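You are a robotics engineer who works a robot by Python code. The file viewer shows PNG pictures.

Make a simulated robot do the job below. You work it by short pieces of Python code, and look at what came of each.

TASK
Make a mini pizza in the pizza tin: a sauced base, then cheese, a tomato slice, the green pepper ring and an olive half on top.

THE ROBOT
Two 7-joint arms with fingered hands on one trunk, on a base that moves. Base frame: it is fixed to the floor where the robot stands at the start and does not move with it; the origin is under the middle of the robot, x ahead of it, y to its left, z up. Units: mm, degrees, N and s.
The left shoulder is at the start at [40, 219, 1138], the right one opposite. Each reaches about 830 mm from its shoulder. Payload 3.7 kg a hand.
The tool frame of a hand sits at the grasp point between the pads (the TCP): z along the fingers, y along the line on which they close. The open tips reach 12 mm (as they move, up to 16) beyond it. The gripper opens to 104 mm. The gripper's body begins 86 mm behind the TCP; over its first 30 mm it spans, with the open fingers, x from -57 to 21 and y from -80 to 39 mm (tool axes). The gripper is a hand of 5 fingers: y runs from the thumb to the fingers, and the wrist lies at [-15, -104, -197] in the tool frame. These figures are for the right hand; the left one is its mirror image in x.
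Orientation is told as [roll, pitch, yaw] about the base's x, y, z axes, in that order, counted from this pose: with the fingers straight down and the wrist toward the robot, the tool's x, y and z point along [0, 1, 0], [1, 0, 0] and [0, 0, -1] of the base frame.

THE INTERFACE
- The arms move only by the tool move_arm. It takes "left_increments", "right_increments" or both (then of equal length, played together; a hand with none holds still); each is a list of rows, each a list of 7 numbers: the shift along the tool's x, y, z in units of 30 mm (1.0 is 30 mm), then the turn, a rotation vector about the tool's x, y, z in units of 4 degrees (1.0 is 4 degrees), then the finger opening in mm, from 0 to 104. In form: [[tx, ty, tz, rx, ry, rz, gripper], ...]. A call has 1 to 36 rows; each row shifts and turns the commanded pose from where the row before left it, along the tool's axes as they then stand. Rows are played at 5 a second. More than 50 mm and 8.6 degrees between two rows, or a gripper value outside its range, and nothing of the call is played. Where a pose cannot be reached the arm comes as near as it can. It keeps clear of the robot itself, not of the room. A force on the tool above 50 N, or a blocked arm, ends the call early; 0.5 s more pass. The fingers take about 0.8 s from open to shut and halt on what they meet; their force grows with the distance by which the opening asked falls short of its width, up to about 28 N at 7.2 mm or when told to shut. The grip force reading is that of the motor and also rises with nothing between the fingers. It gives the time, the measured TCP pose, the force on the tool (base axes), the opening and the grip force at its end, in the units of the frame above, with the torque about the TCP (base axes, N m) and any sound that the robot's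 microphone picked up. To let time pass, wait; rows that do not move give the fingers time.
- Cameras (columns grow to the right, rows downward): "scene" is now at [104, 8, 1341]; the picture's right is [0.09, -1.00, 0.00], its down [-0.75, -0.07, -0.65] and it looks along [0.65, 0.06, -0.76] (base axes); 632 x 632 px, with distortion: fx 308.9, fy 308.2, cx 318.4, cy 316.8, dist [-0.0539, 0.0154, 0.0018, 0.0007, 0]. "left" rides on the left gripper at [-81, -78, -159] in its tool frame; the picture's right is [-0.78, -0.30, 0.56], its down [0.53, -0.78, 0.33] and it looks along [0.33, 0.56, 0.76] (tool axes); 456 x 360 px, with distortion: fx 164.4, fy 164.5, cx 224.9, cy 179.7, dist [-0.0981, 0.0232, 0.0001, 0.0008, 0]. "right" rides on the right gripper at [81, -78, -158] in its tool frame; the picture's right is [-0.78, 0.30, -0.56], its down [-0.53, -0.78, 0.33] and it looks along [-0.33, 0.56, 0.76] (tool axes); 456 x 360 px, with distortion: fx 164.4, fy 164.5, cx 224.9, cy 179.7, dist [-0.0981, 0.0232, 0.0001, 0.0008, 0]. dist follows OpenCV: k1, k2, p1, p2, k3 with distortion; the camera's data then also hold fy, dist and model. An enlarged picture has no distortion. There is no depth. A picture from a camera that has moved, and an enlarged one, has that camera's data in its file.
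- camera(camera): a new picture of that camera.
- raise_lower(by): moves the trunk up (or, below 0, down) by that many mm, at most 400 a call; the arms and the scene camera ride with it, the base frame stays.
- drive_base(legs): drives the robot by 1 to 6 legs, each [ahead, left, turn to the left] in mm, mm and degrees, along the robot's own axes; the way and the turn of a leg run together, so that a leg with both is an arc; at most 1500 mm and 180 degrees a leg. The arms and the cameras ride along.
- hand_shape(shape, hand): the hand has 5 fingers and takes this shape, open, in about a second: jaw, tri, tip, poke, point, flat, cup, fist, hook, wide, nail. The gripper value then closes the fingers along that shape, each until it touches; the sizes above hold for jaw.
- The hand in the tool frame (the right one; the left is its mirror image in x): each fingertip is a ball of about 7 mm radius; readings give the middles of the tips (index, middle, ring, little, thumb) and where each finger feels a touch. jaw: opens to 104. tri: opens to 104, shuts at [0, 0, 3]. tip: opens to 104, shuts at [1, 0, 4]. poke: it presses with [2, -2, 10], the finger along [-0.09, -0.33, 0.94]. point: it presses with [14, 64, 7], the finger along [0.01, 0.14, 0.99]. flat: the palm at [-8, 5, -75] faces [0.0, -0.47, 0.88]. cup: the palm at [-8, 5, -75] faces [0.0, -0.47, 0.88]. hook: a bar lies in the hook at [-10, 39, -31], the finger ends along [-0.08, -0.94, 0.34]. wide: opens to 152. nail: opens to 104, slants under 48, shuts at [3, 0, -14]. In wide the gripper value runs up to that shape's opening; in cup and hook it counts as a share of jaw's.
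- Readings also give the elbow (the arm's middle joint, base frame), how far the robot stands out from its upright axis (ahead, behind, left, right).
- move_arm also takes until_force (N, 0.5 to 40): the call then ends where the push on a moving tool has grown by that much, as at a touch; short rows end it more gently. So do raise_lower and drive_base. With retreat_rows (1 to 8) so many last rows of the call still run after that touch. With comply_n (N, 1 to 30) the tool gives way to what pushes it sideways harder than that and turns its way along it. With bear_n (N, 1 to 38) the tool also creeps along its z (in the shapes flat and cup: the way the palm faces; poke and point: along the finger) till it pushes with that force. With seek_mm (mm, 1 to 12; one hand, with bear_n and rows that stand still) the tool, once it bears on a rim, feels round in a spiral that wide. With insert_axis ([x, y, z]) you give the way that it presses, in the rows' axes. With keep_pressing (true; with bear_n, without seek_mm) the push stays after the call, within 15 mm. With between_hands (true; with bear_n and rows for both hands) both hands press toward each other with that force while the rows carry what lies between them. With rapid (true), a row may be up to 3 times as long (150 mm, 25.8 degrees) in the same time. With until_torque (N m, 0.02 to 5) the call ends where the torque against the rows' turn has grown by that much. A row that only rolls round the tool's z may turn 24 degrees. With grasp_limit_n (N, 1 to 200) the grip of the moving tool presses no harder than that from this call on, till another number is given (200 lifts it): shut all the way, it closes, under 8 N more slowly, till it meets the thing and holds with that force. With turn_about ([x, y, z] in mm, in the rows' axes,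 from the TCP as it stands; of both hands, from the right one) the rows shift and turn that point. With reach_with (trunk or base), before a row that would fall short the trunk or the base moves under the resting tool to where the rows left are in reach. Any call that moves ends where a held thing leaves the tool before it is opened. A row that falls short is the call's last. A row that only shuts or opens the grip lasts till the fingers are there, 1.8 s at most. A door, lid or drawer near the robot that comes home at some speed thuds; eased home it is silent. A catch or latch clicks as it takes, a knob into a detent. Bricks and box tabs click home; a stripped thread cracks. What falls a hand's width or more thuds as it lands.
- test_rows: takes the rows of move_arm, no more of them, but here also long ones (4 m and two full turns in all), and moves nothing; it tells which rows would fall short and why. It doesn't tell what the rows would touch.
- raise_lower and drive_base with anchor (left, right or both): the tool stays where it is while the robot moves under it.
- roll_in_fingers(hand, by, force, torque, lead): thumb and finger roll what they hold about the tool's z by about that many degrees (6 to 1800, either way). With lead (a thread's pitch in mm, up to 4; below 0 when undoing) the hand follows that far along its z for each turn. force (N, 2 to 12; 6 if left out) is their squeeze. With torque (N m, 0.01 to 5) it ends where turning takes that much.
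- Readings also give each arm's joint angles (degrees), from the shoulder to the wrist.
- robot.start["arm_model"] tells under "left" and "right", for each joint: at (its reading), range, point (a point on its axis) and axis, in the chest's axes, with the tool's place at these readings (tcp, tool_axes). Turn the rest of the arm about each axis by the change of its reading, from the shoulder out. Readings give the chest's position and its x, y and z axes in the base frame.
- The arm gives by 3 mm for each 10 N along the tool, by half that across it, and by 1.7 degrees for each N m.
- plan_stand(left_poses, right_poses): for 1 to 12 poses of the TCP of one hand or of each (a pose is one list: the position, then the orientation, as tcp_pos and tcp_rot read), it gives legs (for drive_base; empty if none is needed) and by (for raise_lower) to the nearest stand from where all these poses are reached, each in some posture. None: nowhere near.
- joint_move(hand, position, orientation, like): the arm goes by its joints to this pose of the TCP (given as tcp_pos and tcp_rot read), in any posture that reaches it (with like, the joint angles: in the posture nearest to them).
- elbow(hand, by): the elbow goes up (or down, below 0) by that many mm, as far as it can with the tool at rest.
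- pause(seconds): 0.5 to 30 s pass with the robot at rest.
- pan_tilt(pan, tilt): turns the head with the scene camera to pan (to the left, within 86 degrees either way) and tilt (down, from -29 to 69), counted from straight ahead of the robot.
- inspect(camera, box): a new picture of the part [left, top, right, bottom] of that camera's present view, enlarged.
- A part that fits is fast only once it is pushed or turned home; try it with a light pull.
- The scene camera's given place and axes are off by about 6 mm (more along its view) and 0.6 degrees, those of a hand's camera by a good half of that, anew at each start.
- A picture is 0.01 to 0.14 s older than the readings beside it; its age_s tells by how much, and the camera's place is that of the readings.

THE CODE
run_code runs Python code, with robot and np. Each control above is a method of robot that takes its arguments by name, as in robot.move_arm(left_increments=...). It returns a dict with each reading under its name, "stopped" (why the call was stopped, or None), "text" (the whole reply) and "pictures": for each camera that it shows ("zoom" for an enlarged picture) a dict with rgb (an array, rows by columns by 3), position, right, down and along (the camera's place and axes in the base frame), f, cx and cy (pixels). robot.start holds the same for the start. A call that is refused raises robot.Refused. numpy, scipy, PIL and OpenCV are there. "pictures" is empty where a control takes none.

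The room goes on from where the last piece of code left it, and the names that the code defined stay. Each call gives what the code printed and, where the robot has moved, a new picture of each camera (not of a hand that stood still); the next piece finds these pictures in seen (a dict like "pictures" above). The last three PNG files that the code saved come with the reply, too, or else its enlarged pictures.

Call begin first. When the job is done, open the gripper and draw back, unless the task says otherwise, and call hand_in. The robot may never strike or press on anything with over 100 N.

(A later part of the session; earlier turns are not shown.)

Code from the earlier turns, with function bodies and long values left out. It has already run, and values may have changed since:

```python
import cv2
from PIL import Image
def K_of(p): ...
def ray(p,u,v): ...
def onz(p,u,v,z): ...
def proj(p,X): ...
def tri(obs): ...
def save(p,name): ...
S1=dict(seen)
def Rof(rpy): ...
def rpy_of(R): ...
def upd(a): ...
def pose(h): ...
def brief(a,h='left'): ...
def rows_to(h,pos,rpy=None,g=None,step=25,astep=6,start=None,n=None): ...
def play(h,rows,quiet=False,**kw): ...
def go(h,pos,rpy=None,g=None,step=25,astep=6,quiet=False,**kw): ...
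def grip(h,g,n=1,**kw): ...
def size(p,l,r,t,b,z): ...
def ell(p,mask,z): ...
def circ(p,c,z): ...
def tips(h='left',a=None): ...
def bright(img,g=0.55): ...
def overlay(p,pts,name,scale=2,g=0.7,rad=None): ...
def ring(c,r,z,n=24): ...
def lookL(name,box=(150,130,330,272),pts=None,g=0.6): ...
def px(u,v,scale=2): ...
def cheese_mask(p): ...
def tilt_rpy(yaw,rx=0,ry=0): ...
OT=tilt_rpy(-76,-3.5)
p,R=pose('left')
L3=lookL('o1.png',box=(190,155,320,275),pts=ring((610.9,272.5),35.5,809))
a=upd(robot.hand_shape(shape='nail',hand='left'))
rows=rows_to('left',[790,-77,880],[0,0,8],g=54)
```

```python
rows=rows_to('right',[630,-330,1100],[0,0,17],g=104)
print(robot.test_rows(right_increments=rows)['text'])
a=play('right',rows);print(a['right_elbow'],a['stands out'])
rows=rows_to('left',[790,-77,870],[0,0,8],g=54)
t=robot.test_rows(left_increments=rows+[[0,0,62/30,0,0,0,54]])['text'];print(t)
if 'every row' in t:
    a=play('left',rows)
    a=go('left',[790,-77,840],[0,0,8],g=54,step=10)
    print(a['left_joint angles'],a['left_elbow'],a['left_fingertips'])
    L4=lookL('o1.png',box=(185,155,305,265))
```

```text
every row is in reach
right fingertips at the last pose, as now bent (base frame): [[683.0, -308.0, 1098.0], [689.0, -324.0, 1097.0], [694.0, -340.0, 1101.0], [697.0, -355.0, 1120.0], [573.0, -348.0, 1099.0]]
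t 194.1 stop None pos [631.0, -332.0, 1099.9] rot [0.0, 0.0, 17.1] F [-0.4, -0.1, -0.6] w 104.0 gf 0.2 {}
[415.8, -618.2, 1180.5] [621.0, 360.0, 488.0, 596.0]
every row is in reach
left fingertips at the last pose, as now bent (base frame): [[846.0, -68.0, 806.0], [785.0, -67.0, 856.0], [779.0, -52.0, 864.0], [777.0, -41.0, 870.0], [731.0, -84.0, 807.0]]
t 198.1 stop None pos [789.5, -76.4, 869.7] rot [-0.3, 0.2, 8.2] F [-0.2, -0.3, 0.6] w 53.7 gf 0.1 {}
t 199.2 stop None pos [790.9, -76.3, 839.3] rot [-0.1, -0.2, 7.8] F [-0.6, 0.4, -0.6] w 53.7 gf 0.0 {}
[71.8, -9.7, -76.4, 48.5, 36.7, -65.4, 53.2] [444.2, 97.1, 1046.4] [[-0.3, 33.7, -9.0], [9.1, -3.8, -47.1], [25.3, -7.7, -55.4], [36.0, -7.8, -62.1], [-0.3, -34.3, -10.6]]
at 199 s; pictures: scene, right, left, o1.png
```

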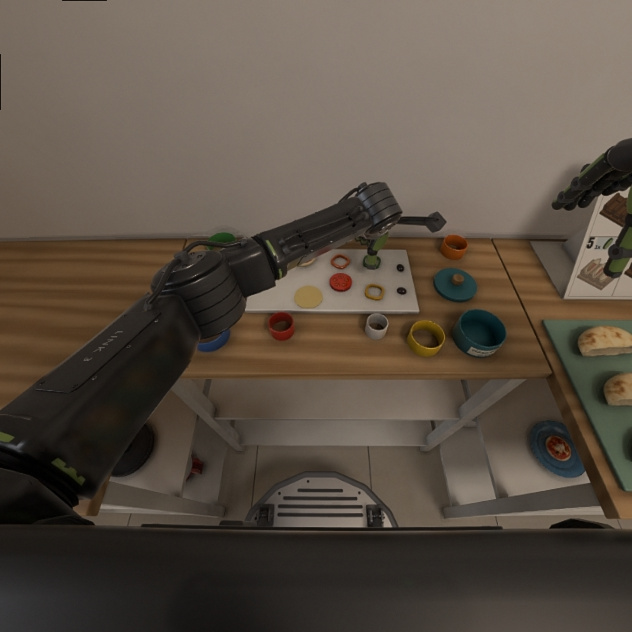

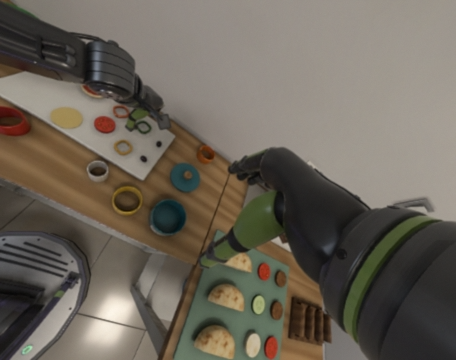

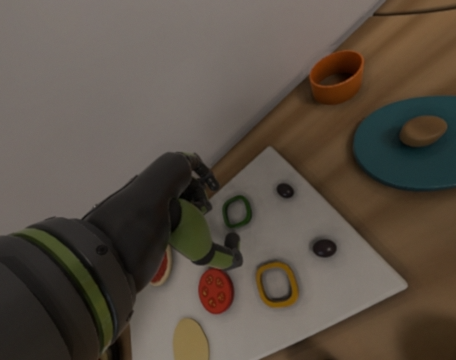

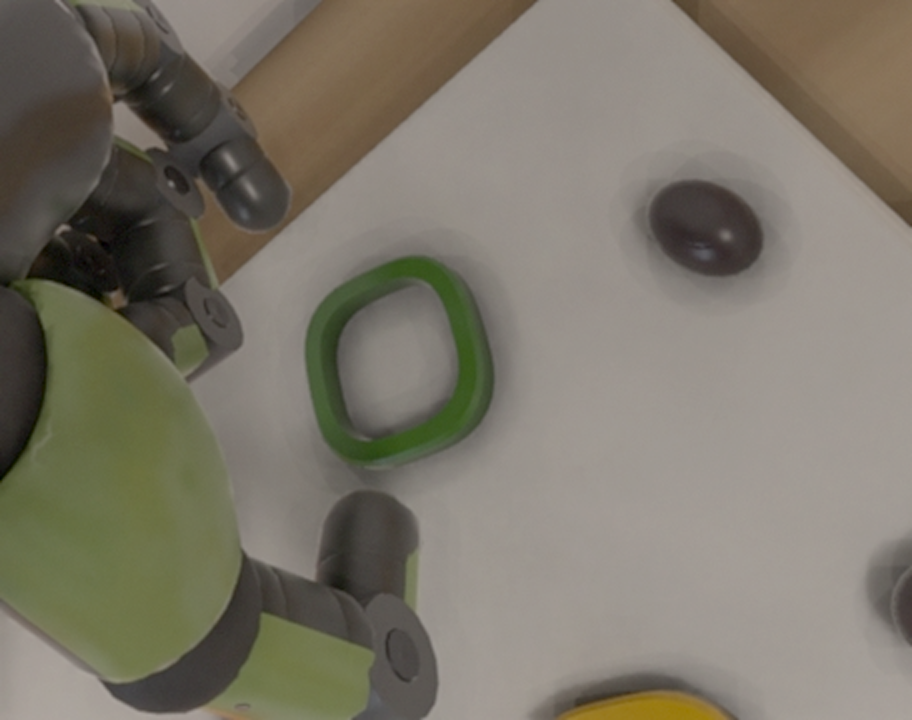

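```python
def rect(p,c,z,half=40,res=8,g=0.6):
    n=int(2*half*res);ii,jj=np.mgrid[0:n,0:n]
    X=np.stack([c[0]+half-ii/res,c[1]+half-jj/res,np.full(ii.shape,float(z))],-1).reshape(-1,3)
    D=(X-p['position'])@np.array([p['right'],p['down'],p['along']]).T
    u=(p['f']*D[:,0]/D[:,2]+p['cx']).reshape(n,n).astype(np.float32);v=(p['f']*D[:,1]/D[:,2]+p['cy']).reshape(n,n).astype(np.float32)
    im=cv2.remap(bright(p['rgb'],g),u,v,cv2.INTER_CUBIC)
    for k in range(-int(half//10),int(half//10)+1):
        t=int((half+10*k)*res);col=(0,255,255) if k==0 else (90,140,200)
        im[min(t,n-1),::4]=col;im[::4,min(t,n-1)]=col
    return im
im=np.hstack([rect(L4,(790,-77),817.5,half=35),rect(L4,(792,-142),813,half=35)])
Image.fromarray(im).save('o1.png')
a=robot.inspect(camera="scene",box=[345,232,415,302]);overlay(a['pictures']['zoom'],[],'o2.png',scale=1.2)
```

```text
at 199 s; pictures: o1.png, o2.png
```

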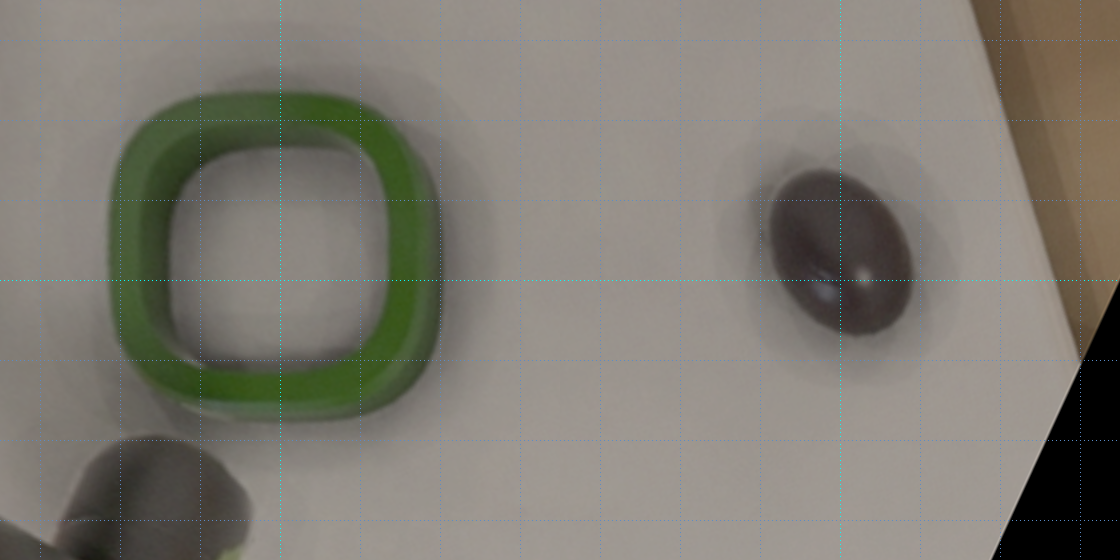

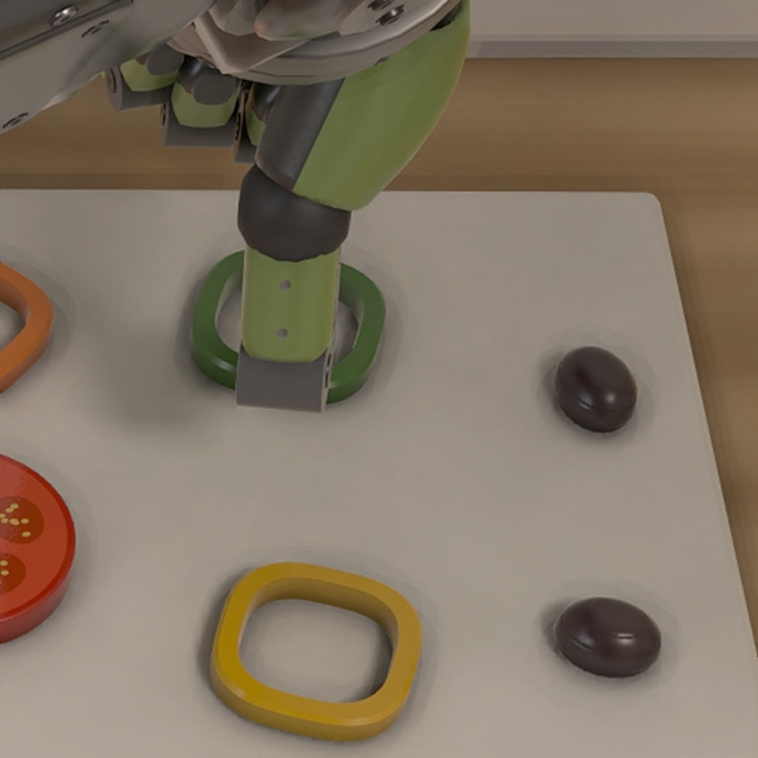

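```python
RG=np.array([793.8,-75.0])
a=go('left',[RG[0],RG[1]+1,825],[0,0,0],g=48,step=6)
a=go('left',[RG[0],RG[1]+1,815],[0,0,0],g=48,step=3,until_force=2)
L4=lookL('o3.png',box=(170,150,290,260))
if not a['stopped']:
    a=go('left',[RG[0],RG[1]+1,800],[0,0,0],g=48,step=1.0,until_force=1.5)
print(a['left_fingertips']);print(tips())
L4=lookL('o1.png',box=(170,150,290,260))
a=robot.inspect(camera="scene",box=[345,232,415,302]);overlay(a['pictures']['zoom'],[],'o2.png',scale=1.2)
```

```text
t 200.3 stop None pos [793.7, -73.3, 826.6] rot [0.3, 0.0, 0.3] F [0.3, 0.3, 0.1] w 53.7 gf 3.6 {}
t 201.6 stop None pos [793.6, -73.9, 814.6] rot [-0.1, -0.1, -0.2] F [0.1, 0.4, -0.2] w 49.8 gf 0.1 {}
t 204.1 stop stopped in row 10 (left hand): the force on the tool changed by as much as was asked; the commanded pose now lies on the row's line, as far along as the tool got pos [793.5, -75.2, 805.8] rot [-0.1, -0.1, -0.2] F [0.0, -0.1, 0.4] w 48.3 gf 0.1 {'left_touch': [None, None, None, None, [3.1, -27.4, -6.5]]}
[[-0.8, 31.0, -14.8], [8.9, -3.4, -46.6], [24.4, -7.0, -55.7], [35.6, -8.3, -61.9], [-1.5, -32.1, -13.9]]
[[824.5 -76.1 820.7]
 [790.1 -66.2 852.4]
 [786.5 -50.7 861.4]
 [785.2 -39.5 867.6]
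 [761.4 -76.6 819.6]]
at 204 s; pictures: scene, left, o3.png, o1.png, o2.png
```

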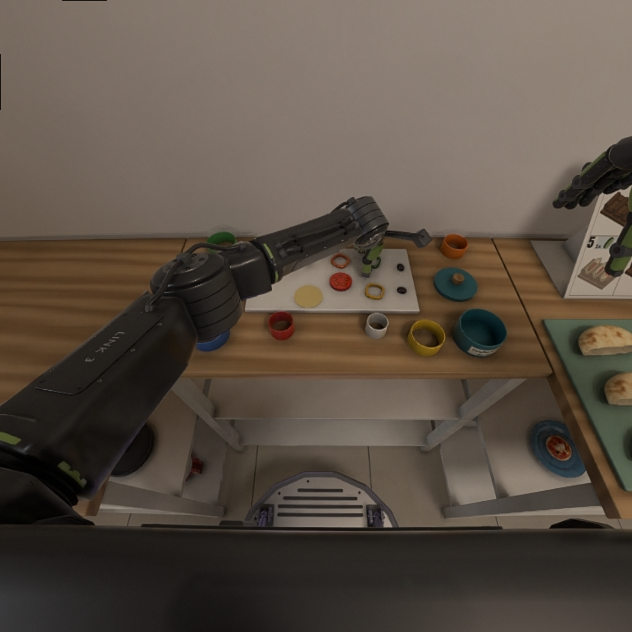

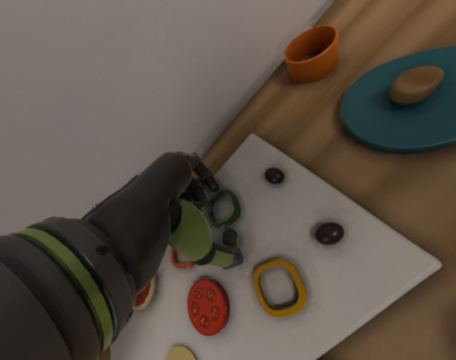

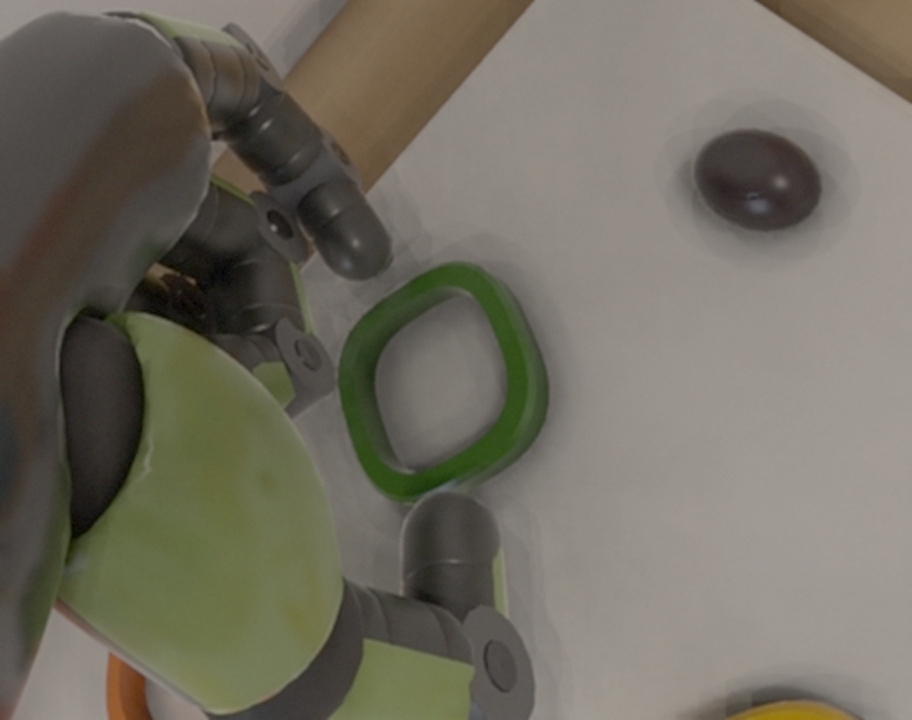

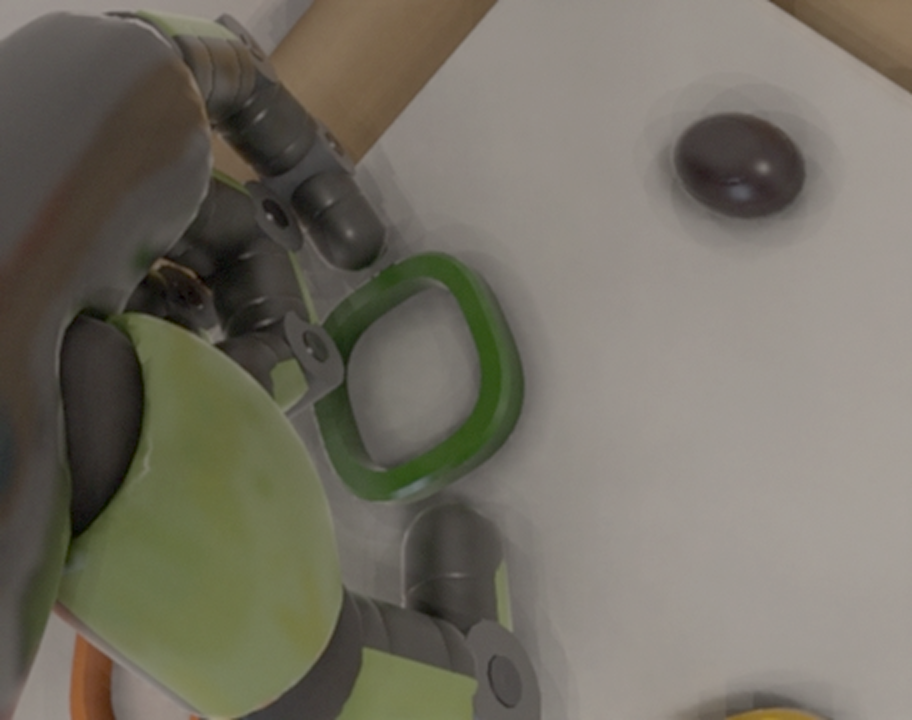

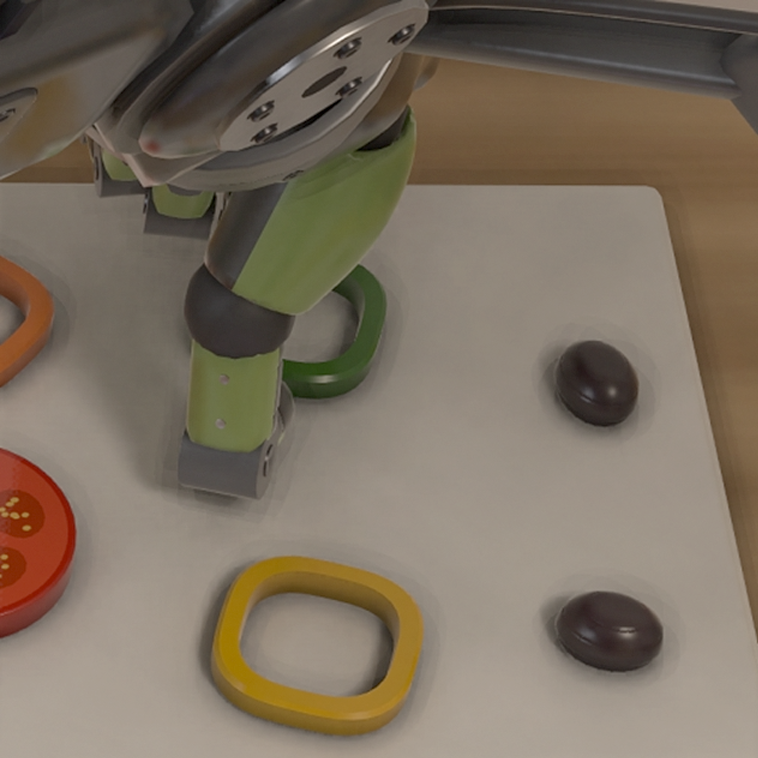

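```python
a=play('left',[[0.9/30,0.5/30,0,0,0,0,48],[0.9/30,0,0,0,0,0,48]])
a=grip('left',48,n=4,bear_n=3)
a=grip('left',20,n=2,bear_n=3,grasp_limit_n=5)
print(a['left_fingertips']);print(tips())
L4=lookL('o3.png',box=(170,150,290,260))
p,R=pose('left');zring=p[2]
a=go('left',p+[0,0,10],step=2)
print(a['left_fingertips'])
L4=lookL('o1.png',box=(170,150,290,260))
a=robot.inspect(camera="scene",box=[345,232,415,302]);overlay(a['pictures']['zoom'],[],'o2.png',scale=1.2)
```

```text
t 205.0 stop None pos [793.0, -74.1, 806.2] rot [-0.1, 0.0, -0.2] F [0.5, -0.1, -0.6] w 47.6 gf 0.0 {}
t 205.9 stop None pos [793.2, -74.4, 805.8] rot [-0.1, 0.0, -0.2] F [0.3, -0.1, 4.7] w 47.6 gf 0.1 {'left_mean force': [-0.43, 0.53, 2.3], 'left_touch': [[-4.1, 27.2, -5.7], None, None, None, [2.7, -26.6, -6.7]], 'right_mean force': [0.16, 0.03, 0.17]}
t 206.8 stop None pos [792.7, -72.0, 805.3] rot [-0.1, 0.0, -0.2] F [-0.3, 0.1, 1.9] w 36.1 gf 5.2 {'left_mean force': [0.0, 0.03, 2.4], 'left_touch': [[-2.1, 19.4, -12.6], None, None, None, [-0.7, -21.4, -14.6]], 'right_mean force': [0.25, -0.01, -0.04]}
[[-2.1, 23.4, -14.1], [8.5, -4.5, -50.6], [24.5, -6.3, -57.3], [35.6, -8.0, -65.3], [-1.5, -27.0, -15.3]]
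[[816.1 -74.2 819.4]
 [788.2 -63.4 855.9]
 [786.5 -47.4 862.6]
 [784.8 -36.3 870.5]
 [765.7 -73.4 820.6]]
t 208.3 stop None pos [793.7, -72.3, 814.9] rot [-0.1, 0.0, -0.2] F [-0.6, 0.0, 0.2] w 35.1 gf 4.8 {'left_touch': [[-1.6, 19.0, -13.1], None, None, None, [-0.8, -21.1, -12.7]]}
[[-2.1, 23.4, -14.1], [9.4, -2.5, -57.9], [25.1, -6.7, -64.6], [38.1, -6.5, -69.3], [-0.5, -25.6, -14.9]]
at 208 s; pictures: scene, left, o3.png, o1.png, o2.png
```

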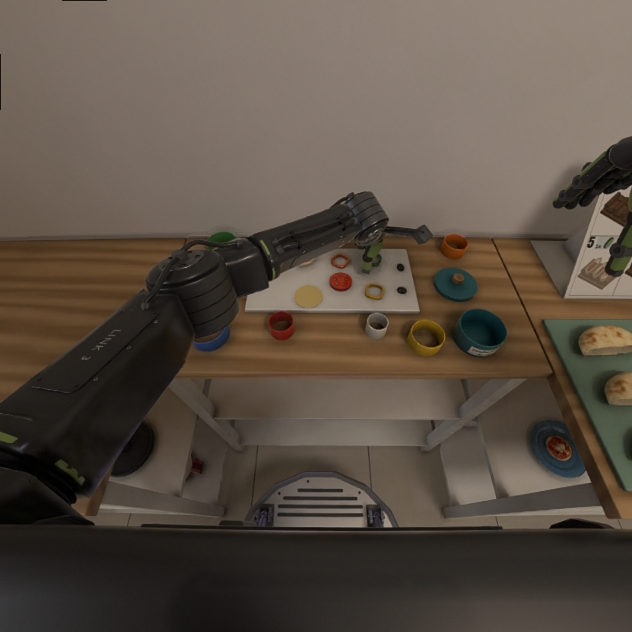

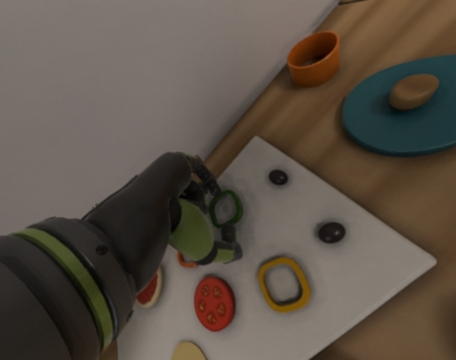

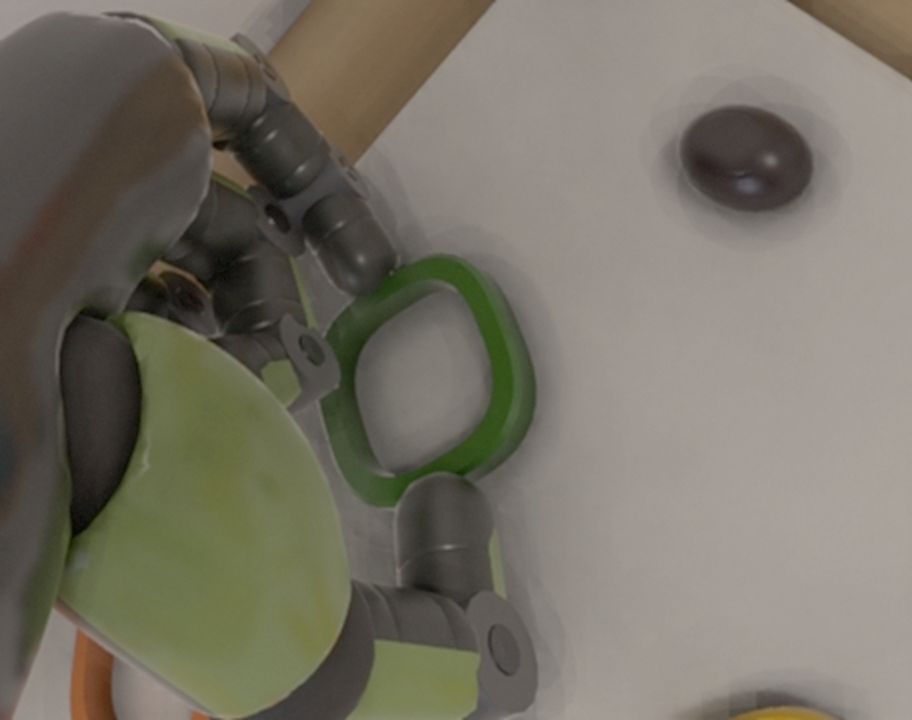

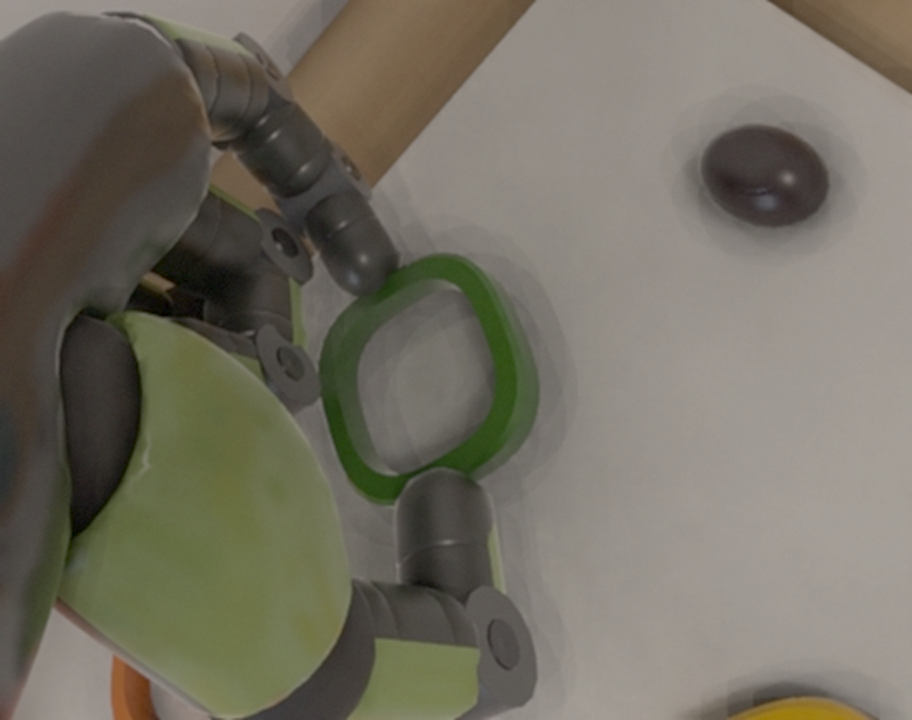

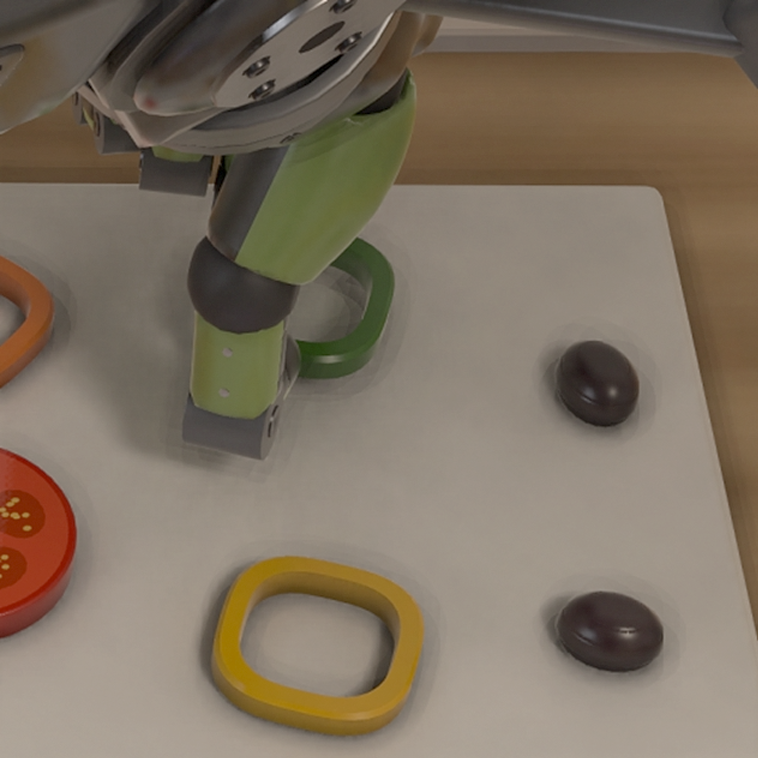

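```python
a=upd(robot.pause(seconds=2));brief(a)
L4=lookL('o3.png',box=(170,150,290,260))
p,R=pose('left')
Image.fromarray(rect(L4,p[:2],p[2]+12.7,half=35)).save('o4.png')
if a['left_gripper_width']>33:
    a=go('left',p+[0,0,22],step=4)
    if not a['stopped']:
        a=go('left',[612.5,273,840],[0,0,0],step=12)
        L5=lookL('o1.png',box=(170,150,290,260))
```

```text
t 210.3 stop None pos [793.8, -72.4, 814.5] rot [-0.1, 0.0, -0.2] F [-0.1, 0.3, -0.3] w 35.1 gf 4.9 {'left_mean force': [-0.01, -0.03, 0.02], 'left_touch': [[-2.1, 19.2, -13.1], None, None, None, [-0.9, -20.9, -12.0]], 'right_mean force': [0.06, 0.14, 0.0]}
t 211.9 stop None pos [794.2, -73.0, 835.8] rot [-0.1, 0.0, -0.2] F [-0.7, -1.3, 0.0] w 35.1 gf 5.2 {'left_touch': [[-2.5, 19.3, -12.9], None, None, None, [-0.6, -21.2, -11.5]]}
t 219.0 stop None pos [611.6, 274.0, 840.1] rot [-0.1, 0.0, 0.2] F [-0.2, -0.9, -1.1] w 34.7 gf 5.2 {'left_touch': [[-1.9, 19.4, -13.2], None, None, None, [-1.5, -20.0, -10.7]]}
at 219 s; pictures: scene, left, o3.png, o4.png, o1.png
```

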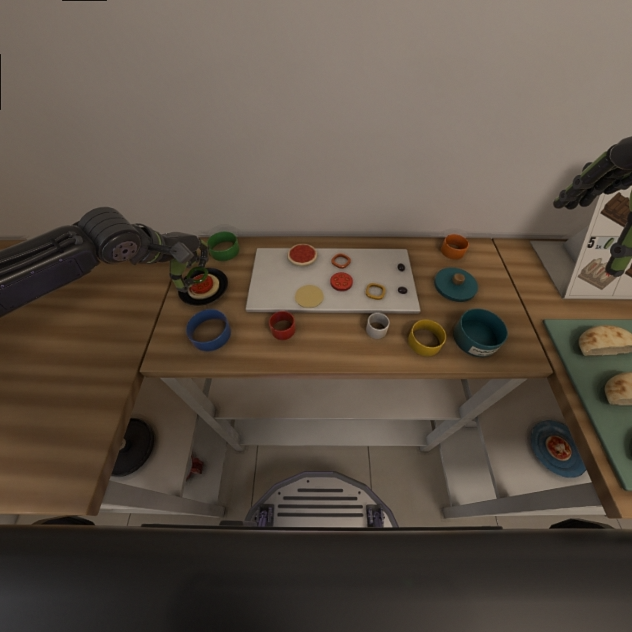

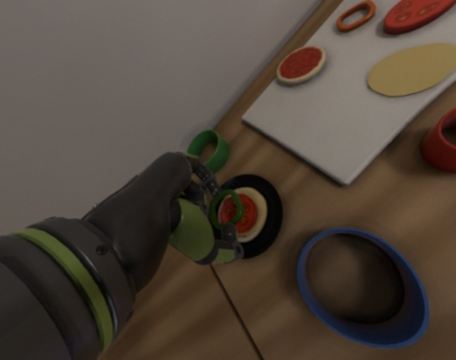

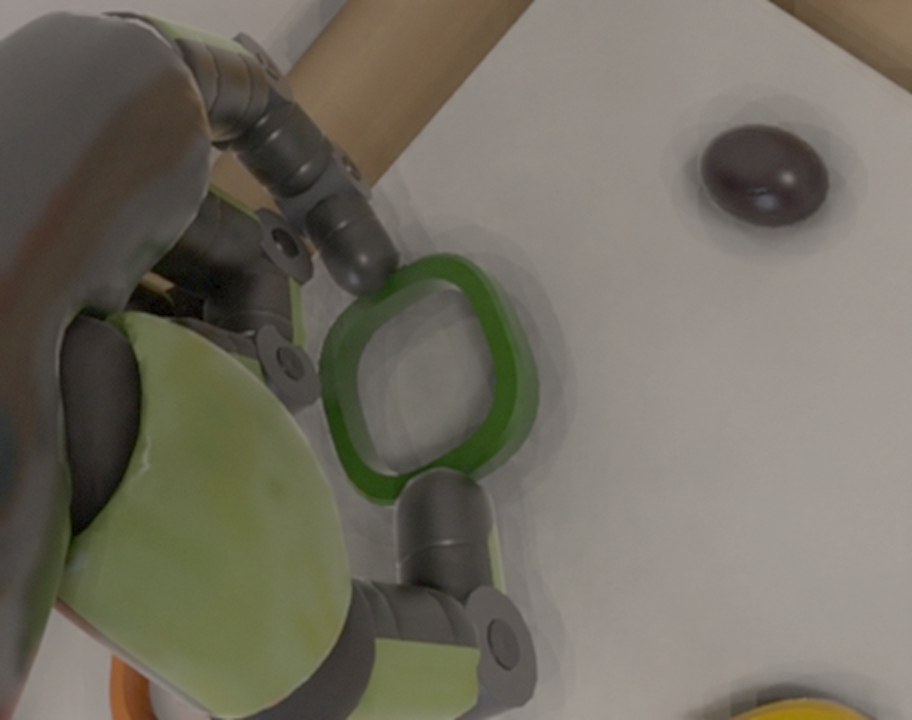

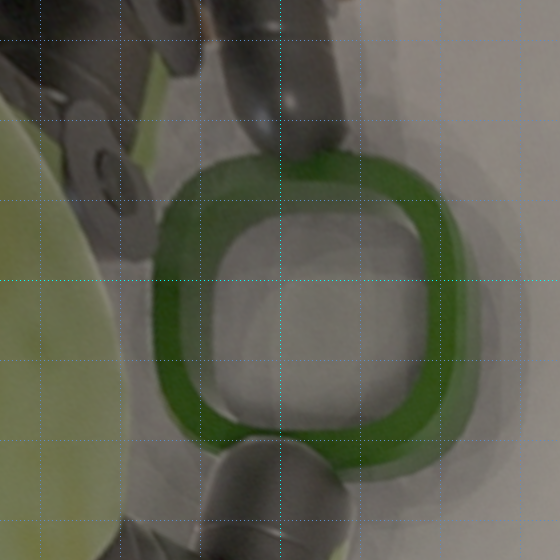

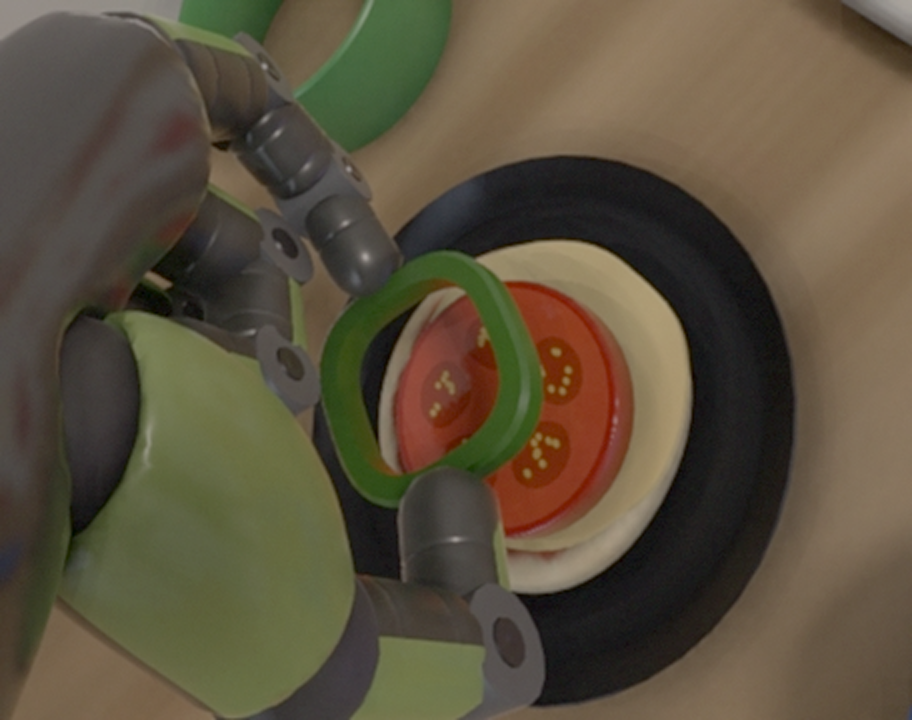

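```python
ct,d,e=circ(L5,[px(*q) for q in [(397,410),(420,335),(520,281),(590,318),(620,395),(590,490),(520,533)]],824);print(ct,d,e)
TG=ct+[2.7,2.7]
a=go('left',[TG[0],TG[1],826],[0,0,0],step=4)
a=go('left',[TG[0],TG[1],812],[0,0,0],step=1.0,until_force=1.2)
print(tips())
L5=lookL('o1.png',box=(170,150,290,260))
a=robot.inspect(camera="scene",box=[160,240,245,325]);overlay(a['pictures']['zoom'],[],'o2.png',scale=1.2)
```

```text
[608.5 270.3] 49.0 0.29
t 220.2 stop None pos [610.5, 272.9, 827.5] rot [-0.1, 0.1, 0.3] F [0.3, -0.1, 0.1] w 34.7 gf 4.6 {'left_touch': [[-1.6, 18.9, -12.7], None, None, None, [-1.1, -21.1, -10.6]]}
t 222.9 stop stopped in row 11 (left hand): the force on the tool changed by as much as was asked; the commanded pose now lies on the row's line, as far along as the tool got pos [611.2, 272.2, 818.1] rot [-0.2, 0.1, -0.2] F [-0.6, 0.4, 0.1] w 35.0 gf 4.7 {'left_touch': [[-1.8, 19.1, -13.1], None, None, None, [-0.9, -22.1, -12.1]]}
[[634.6 270.1 832.2]
 [608.8 281.8 876. ]
 [606.2 296.7 881.6]
 [605.  310.6 887.3]
 [584.6 271.1 833. ]]
at 223 s; pictures: scene, left, o1.png, o2.png
```

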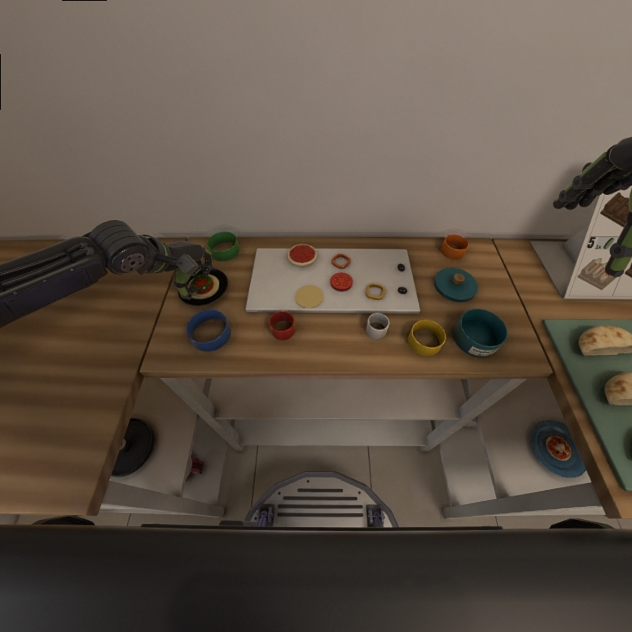

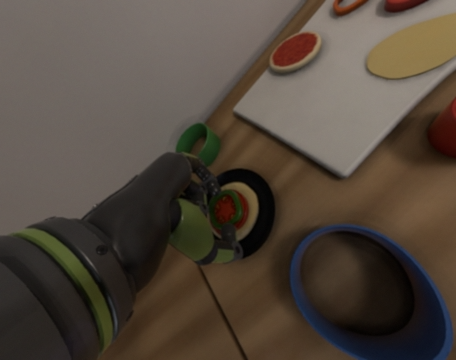

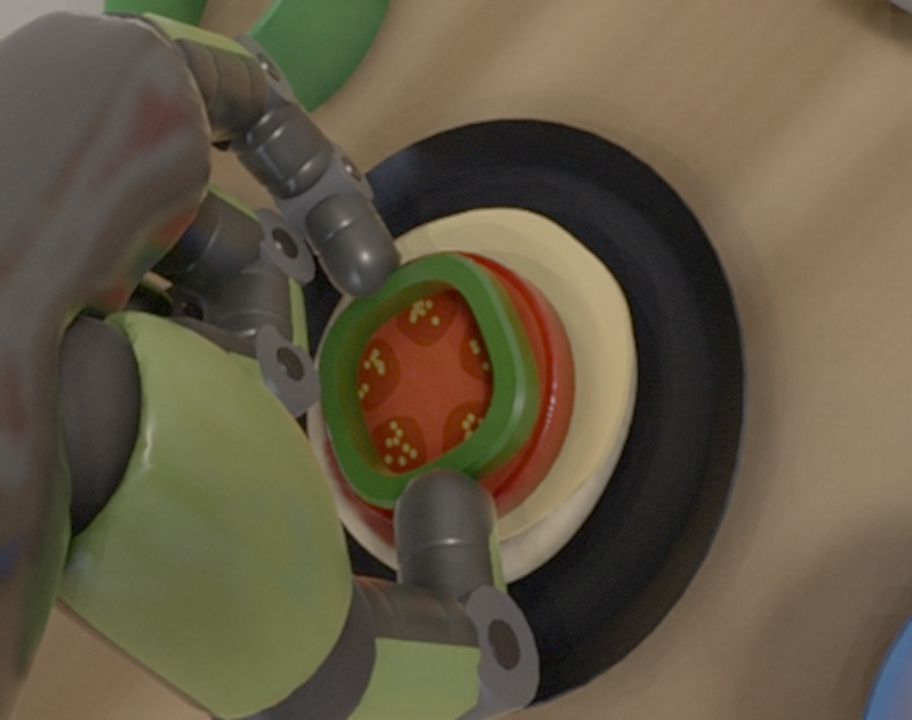

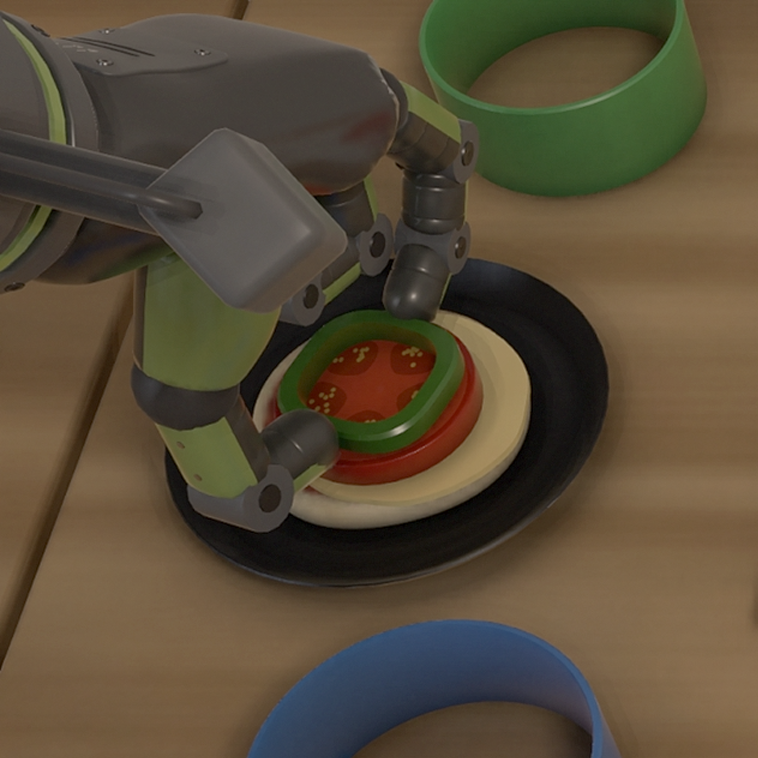

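```python
a=play('left',[[0,-0.6/30,-0.6/30,0,0,0,20],[0,0,0,0,0,0,38],[0,0,-0.5/30,0,0,0,42],[0,0,-0.5/30,0,0,0,46]])
p,R=pose('left')
a=go('left',p+[0,0,12],step=3,g=46)
a=go('left',p+[0,10,45],step=10,g=46)
L5=lookL('o1.png',box=(195,160,315,270))
a=robot.inspect(camera="scene",box=[160,240,245,325]);overlay(a['pictures']['zoom'],[],'o2.png',scale=1.2)
Image.fromarray(np.hstack([rect(L5,(610,271),830,half=40,res=7),rect(L5,(610,271),824,half=40,res=7)])).save('o3.png')
```

```text
t 224.6 stop None pos [610.0, 272.5, 819.2] rot [-0.2, 0.1, -0.2] F [-0.2, -0.1, -0.2] w 45.5 gf 0.0 {}
t 225.7 stop None pos [610.5, 272.7, 832.7] rot [-0.2, 0.1, -0.2] F [-0.4, -0.6, -0.1] w 45.5 gf 0.1 {}
t 226.9 stop None pos [609.2, 282.2, 863.2] rot [-0.2, 0.1, -0.2] F [-0.2, -0.8, 0.1] w 45.5 gf 0.0 {}
at 227 s; pictures: scene, left, o1.png, o2.png, o3.png
```

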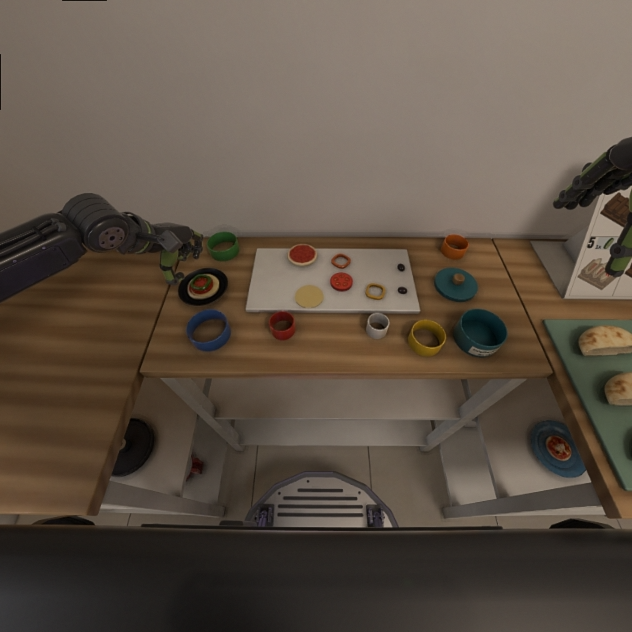

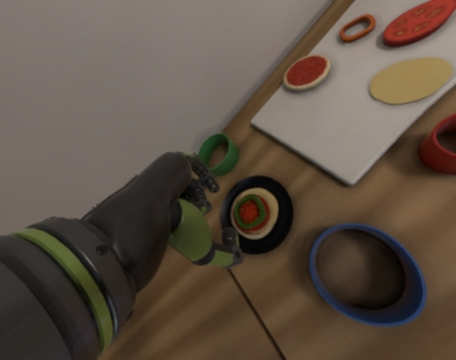

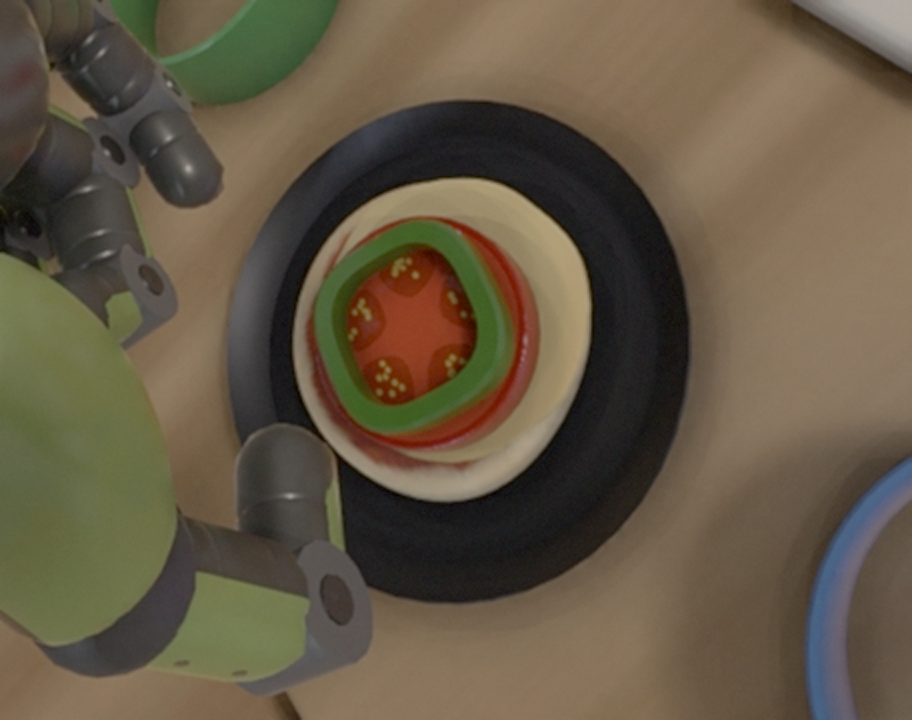

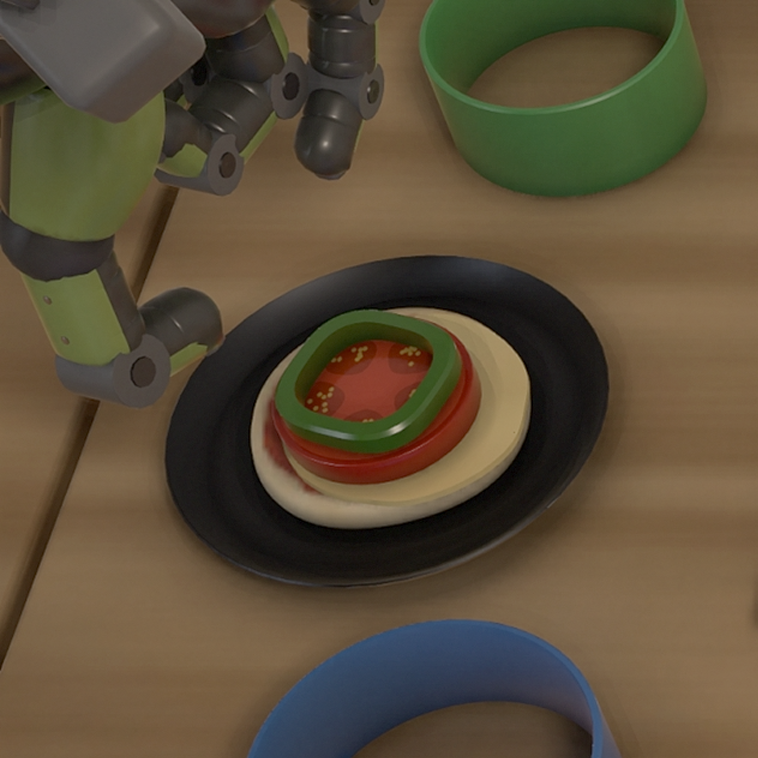

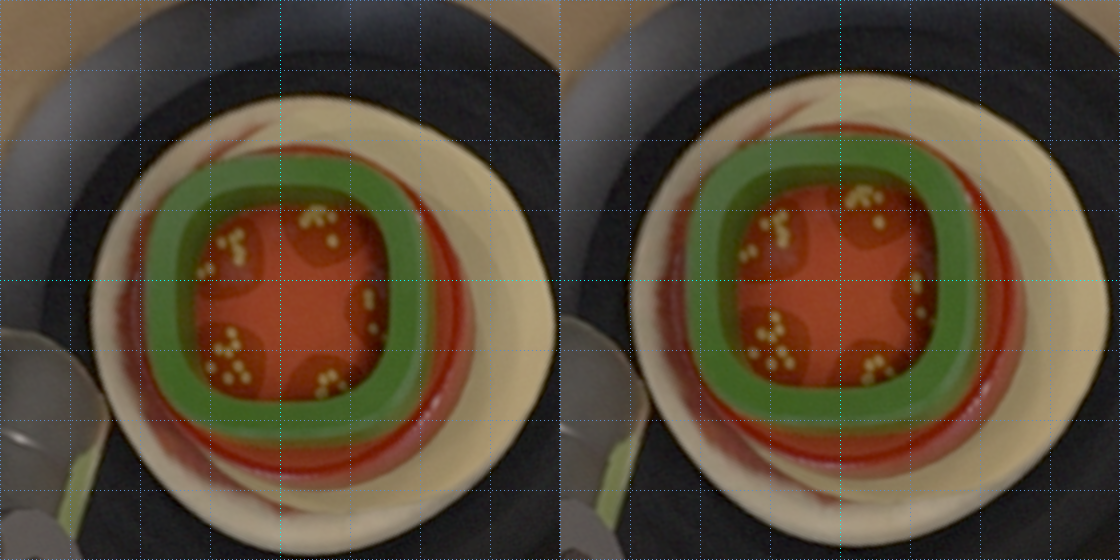

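```python
HOLE=np.array([608.2,270.6])
s=S1['scene'];print('white',onz(s,378,321,833),'yellow',onz(s,428,333,833))
rows=rows_to('left',[725,-154,870],[0,0,5],g=30)
t=robot.test_rows(left_increments=rows+[[0,0,66/30,0,0,0,30]])['text'];print(t)
if 'every row' in t:
    a=play('left',rows)
    a=go('left',[725,-154,835],[0,0,5],g=30,step=10)
    print(a['left_joint angles'],a['left_elbow'],a['left_fingertips'])
    L6=lookL('o1.png',box=(195,170,275,245))
    Image.fromarray(rect(L6,(725,-155),813,half=25,res=14)).save('o3.png')
    a=robot.inspect(camera="scene",box=[375,255,435,315]);overlay(a['pictures']['zoom'],[],'o2.png',scale=1.2)
```

```text
white [ 615.9 -124.5  833. ] yellow [ 616.9 -221.5  833. ]
every row is in reach
left fingertips at the last pose, as now bent (base frame): [[756.0, -152.0, 815.0], [721.0, -145.0, 848.0], [717.0, -130.0, 857.0], [715.0, -119.0, 863.0], [696.0, -157.0, 816.0]]
t 231.2 stop None pos [725.1, -154.2, 866.7] rot [0.5, -0.1, 5.0] F [-0.7, 0.3, 0.0] w 31.2 gf 0.1 {}
t 232.3 stop None pos [726.4, -154.5, 834.2] rot [0.0, -0.1, 5.0] F [-0.2, 1.2, 0.0] w 31.2 gf 0.2 {}
[73.9, -11.0, -87.9, 63.4, 39.2, -71.5, 68.9] [445.1, 88.9, 1051.8] [[-1.7, 21.9, -13.9], [8.6, -3.5, -47.5], [25.2, -6.7, -54.8], [37.3, -7.9, -61.8], [-2.6, -22.1, -15.7]]
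at 232 s; pictures: scene, left, o1.png, o3.png, o2.png
```

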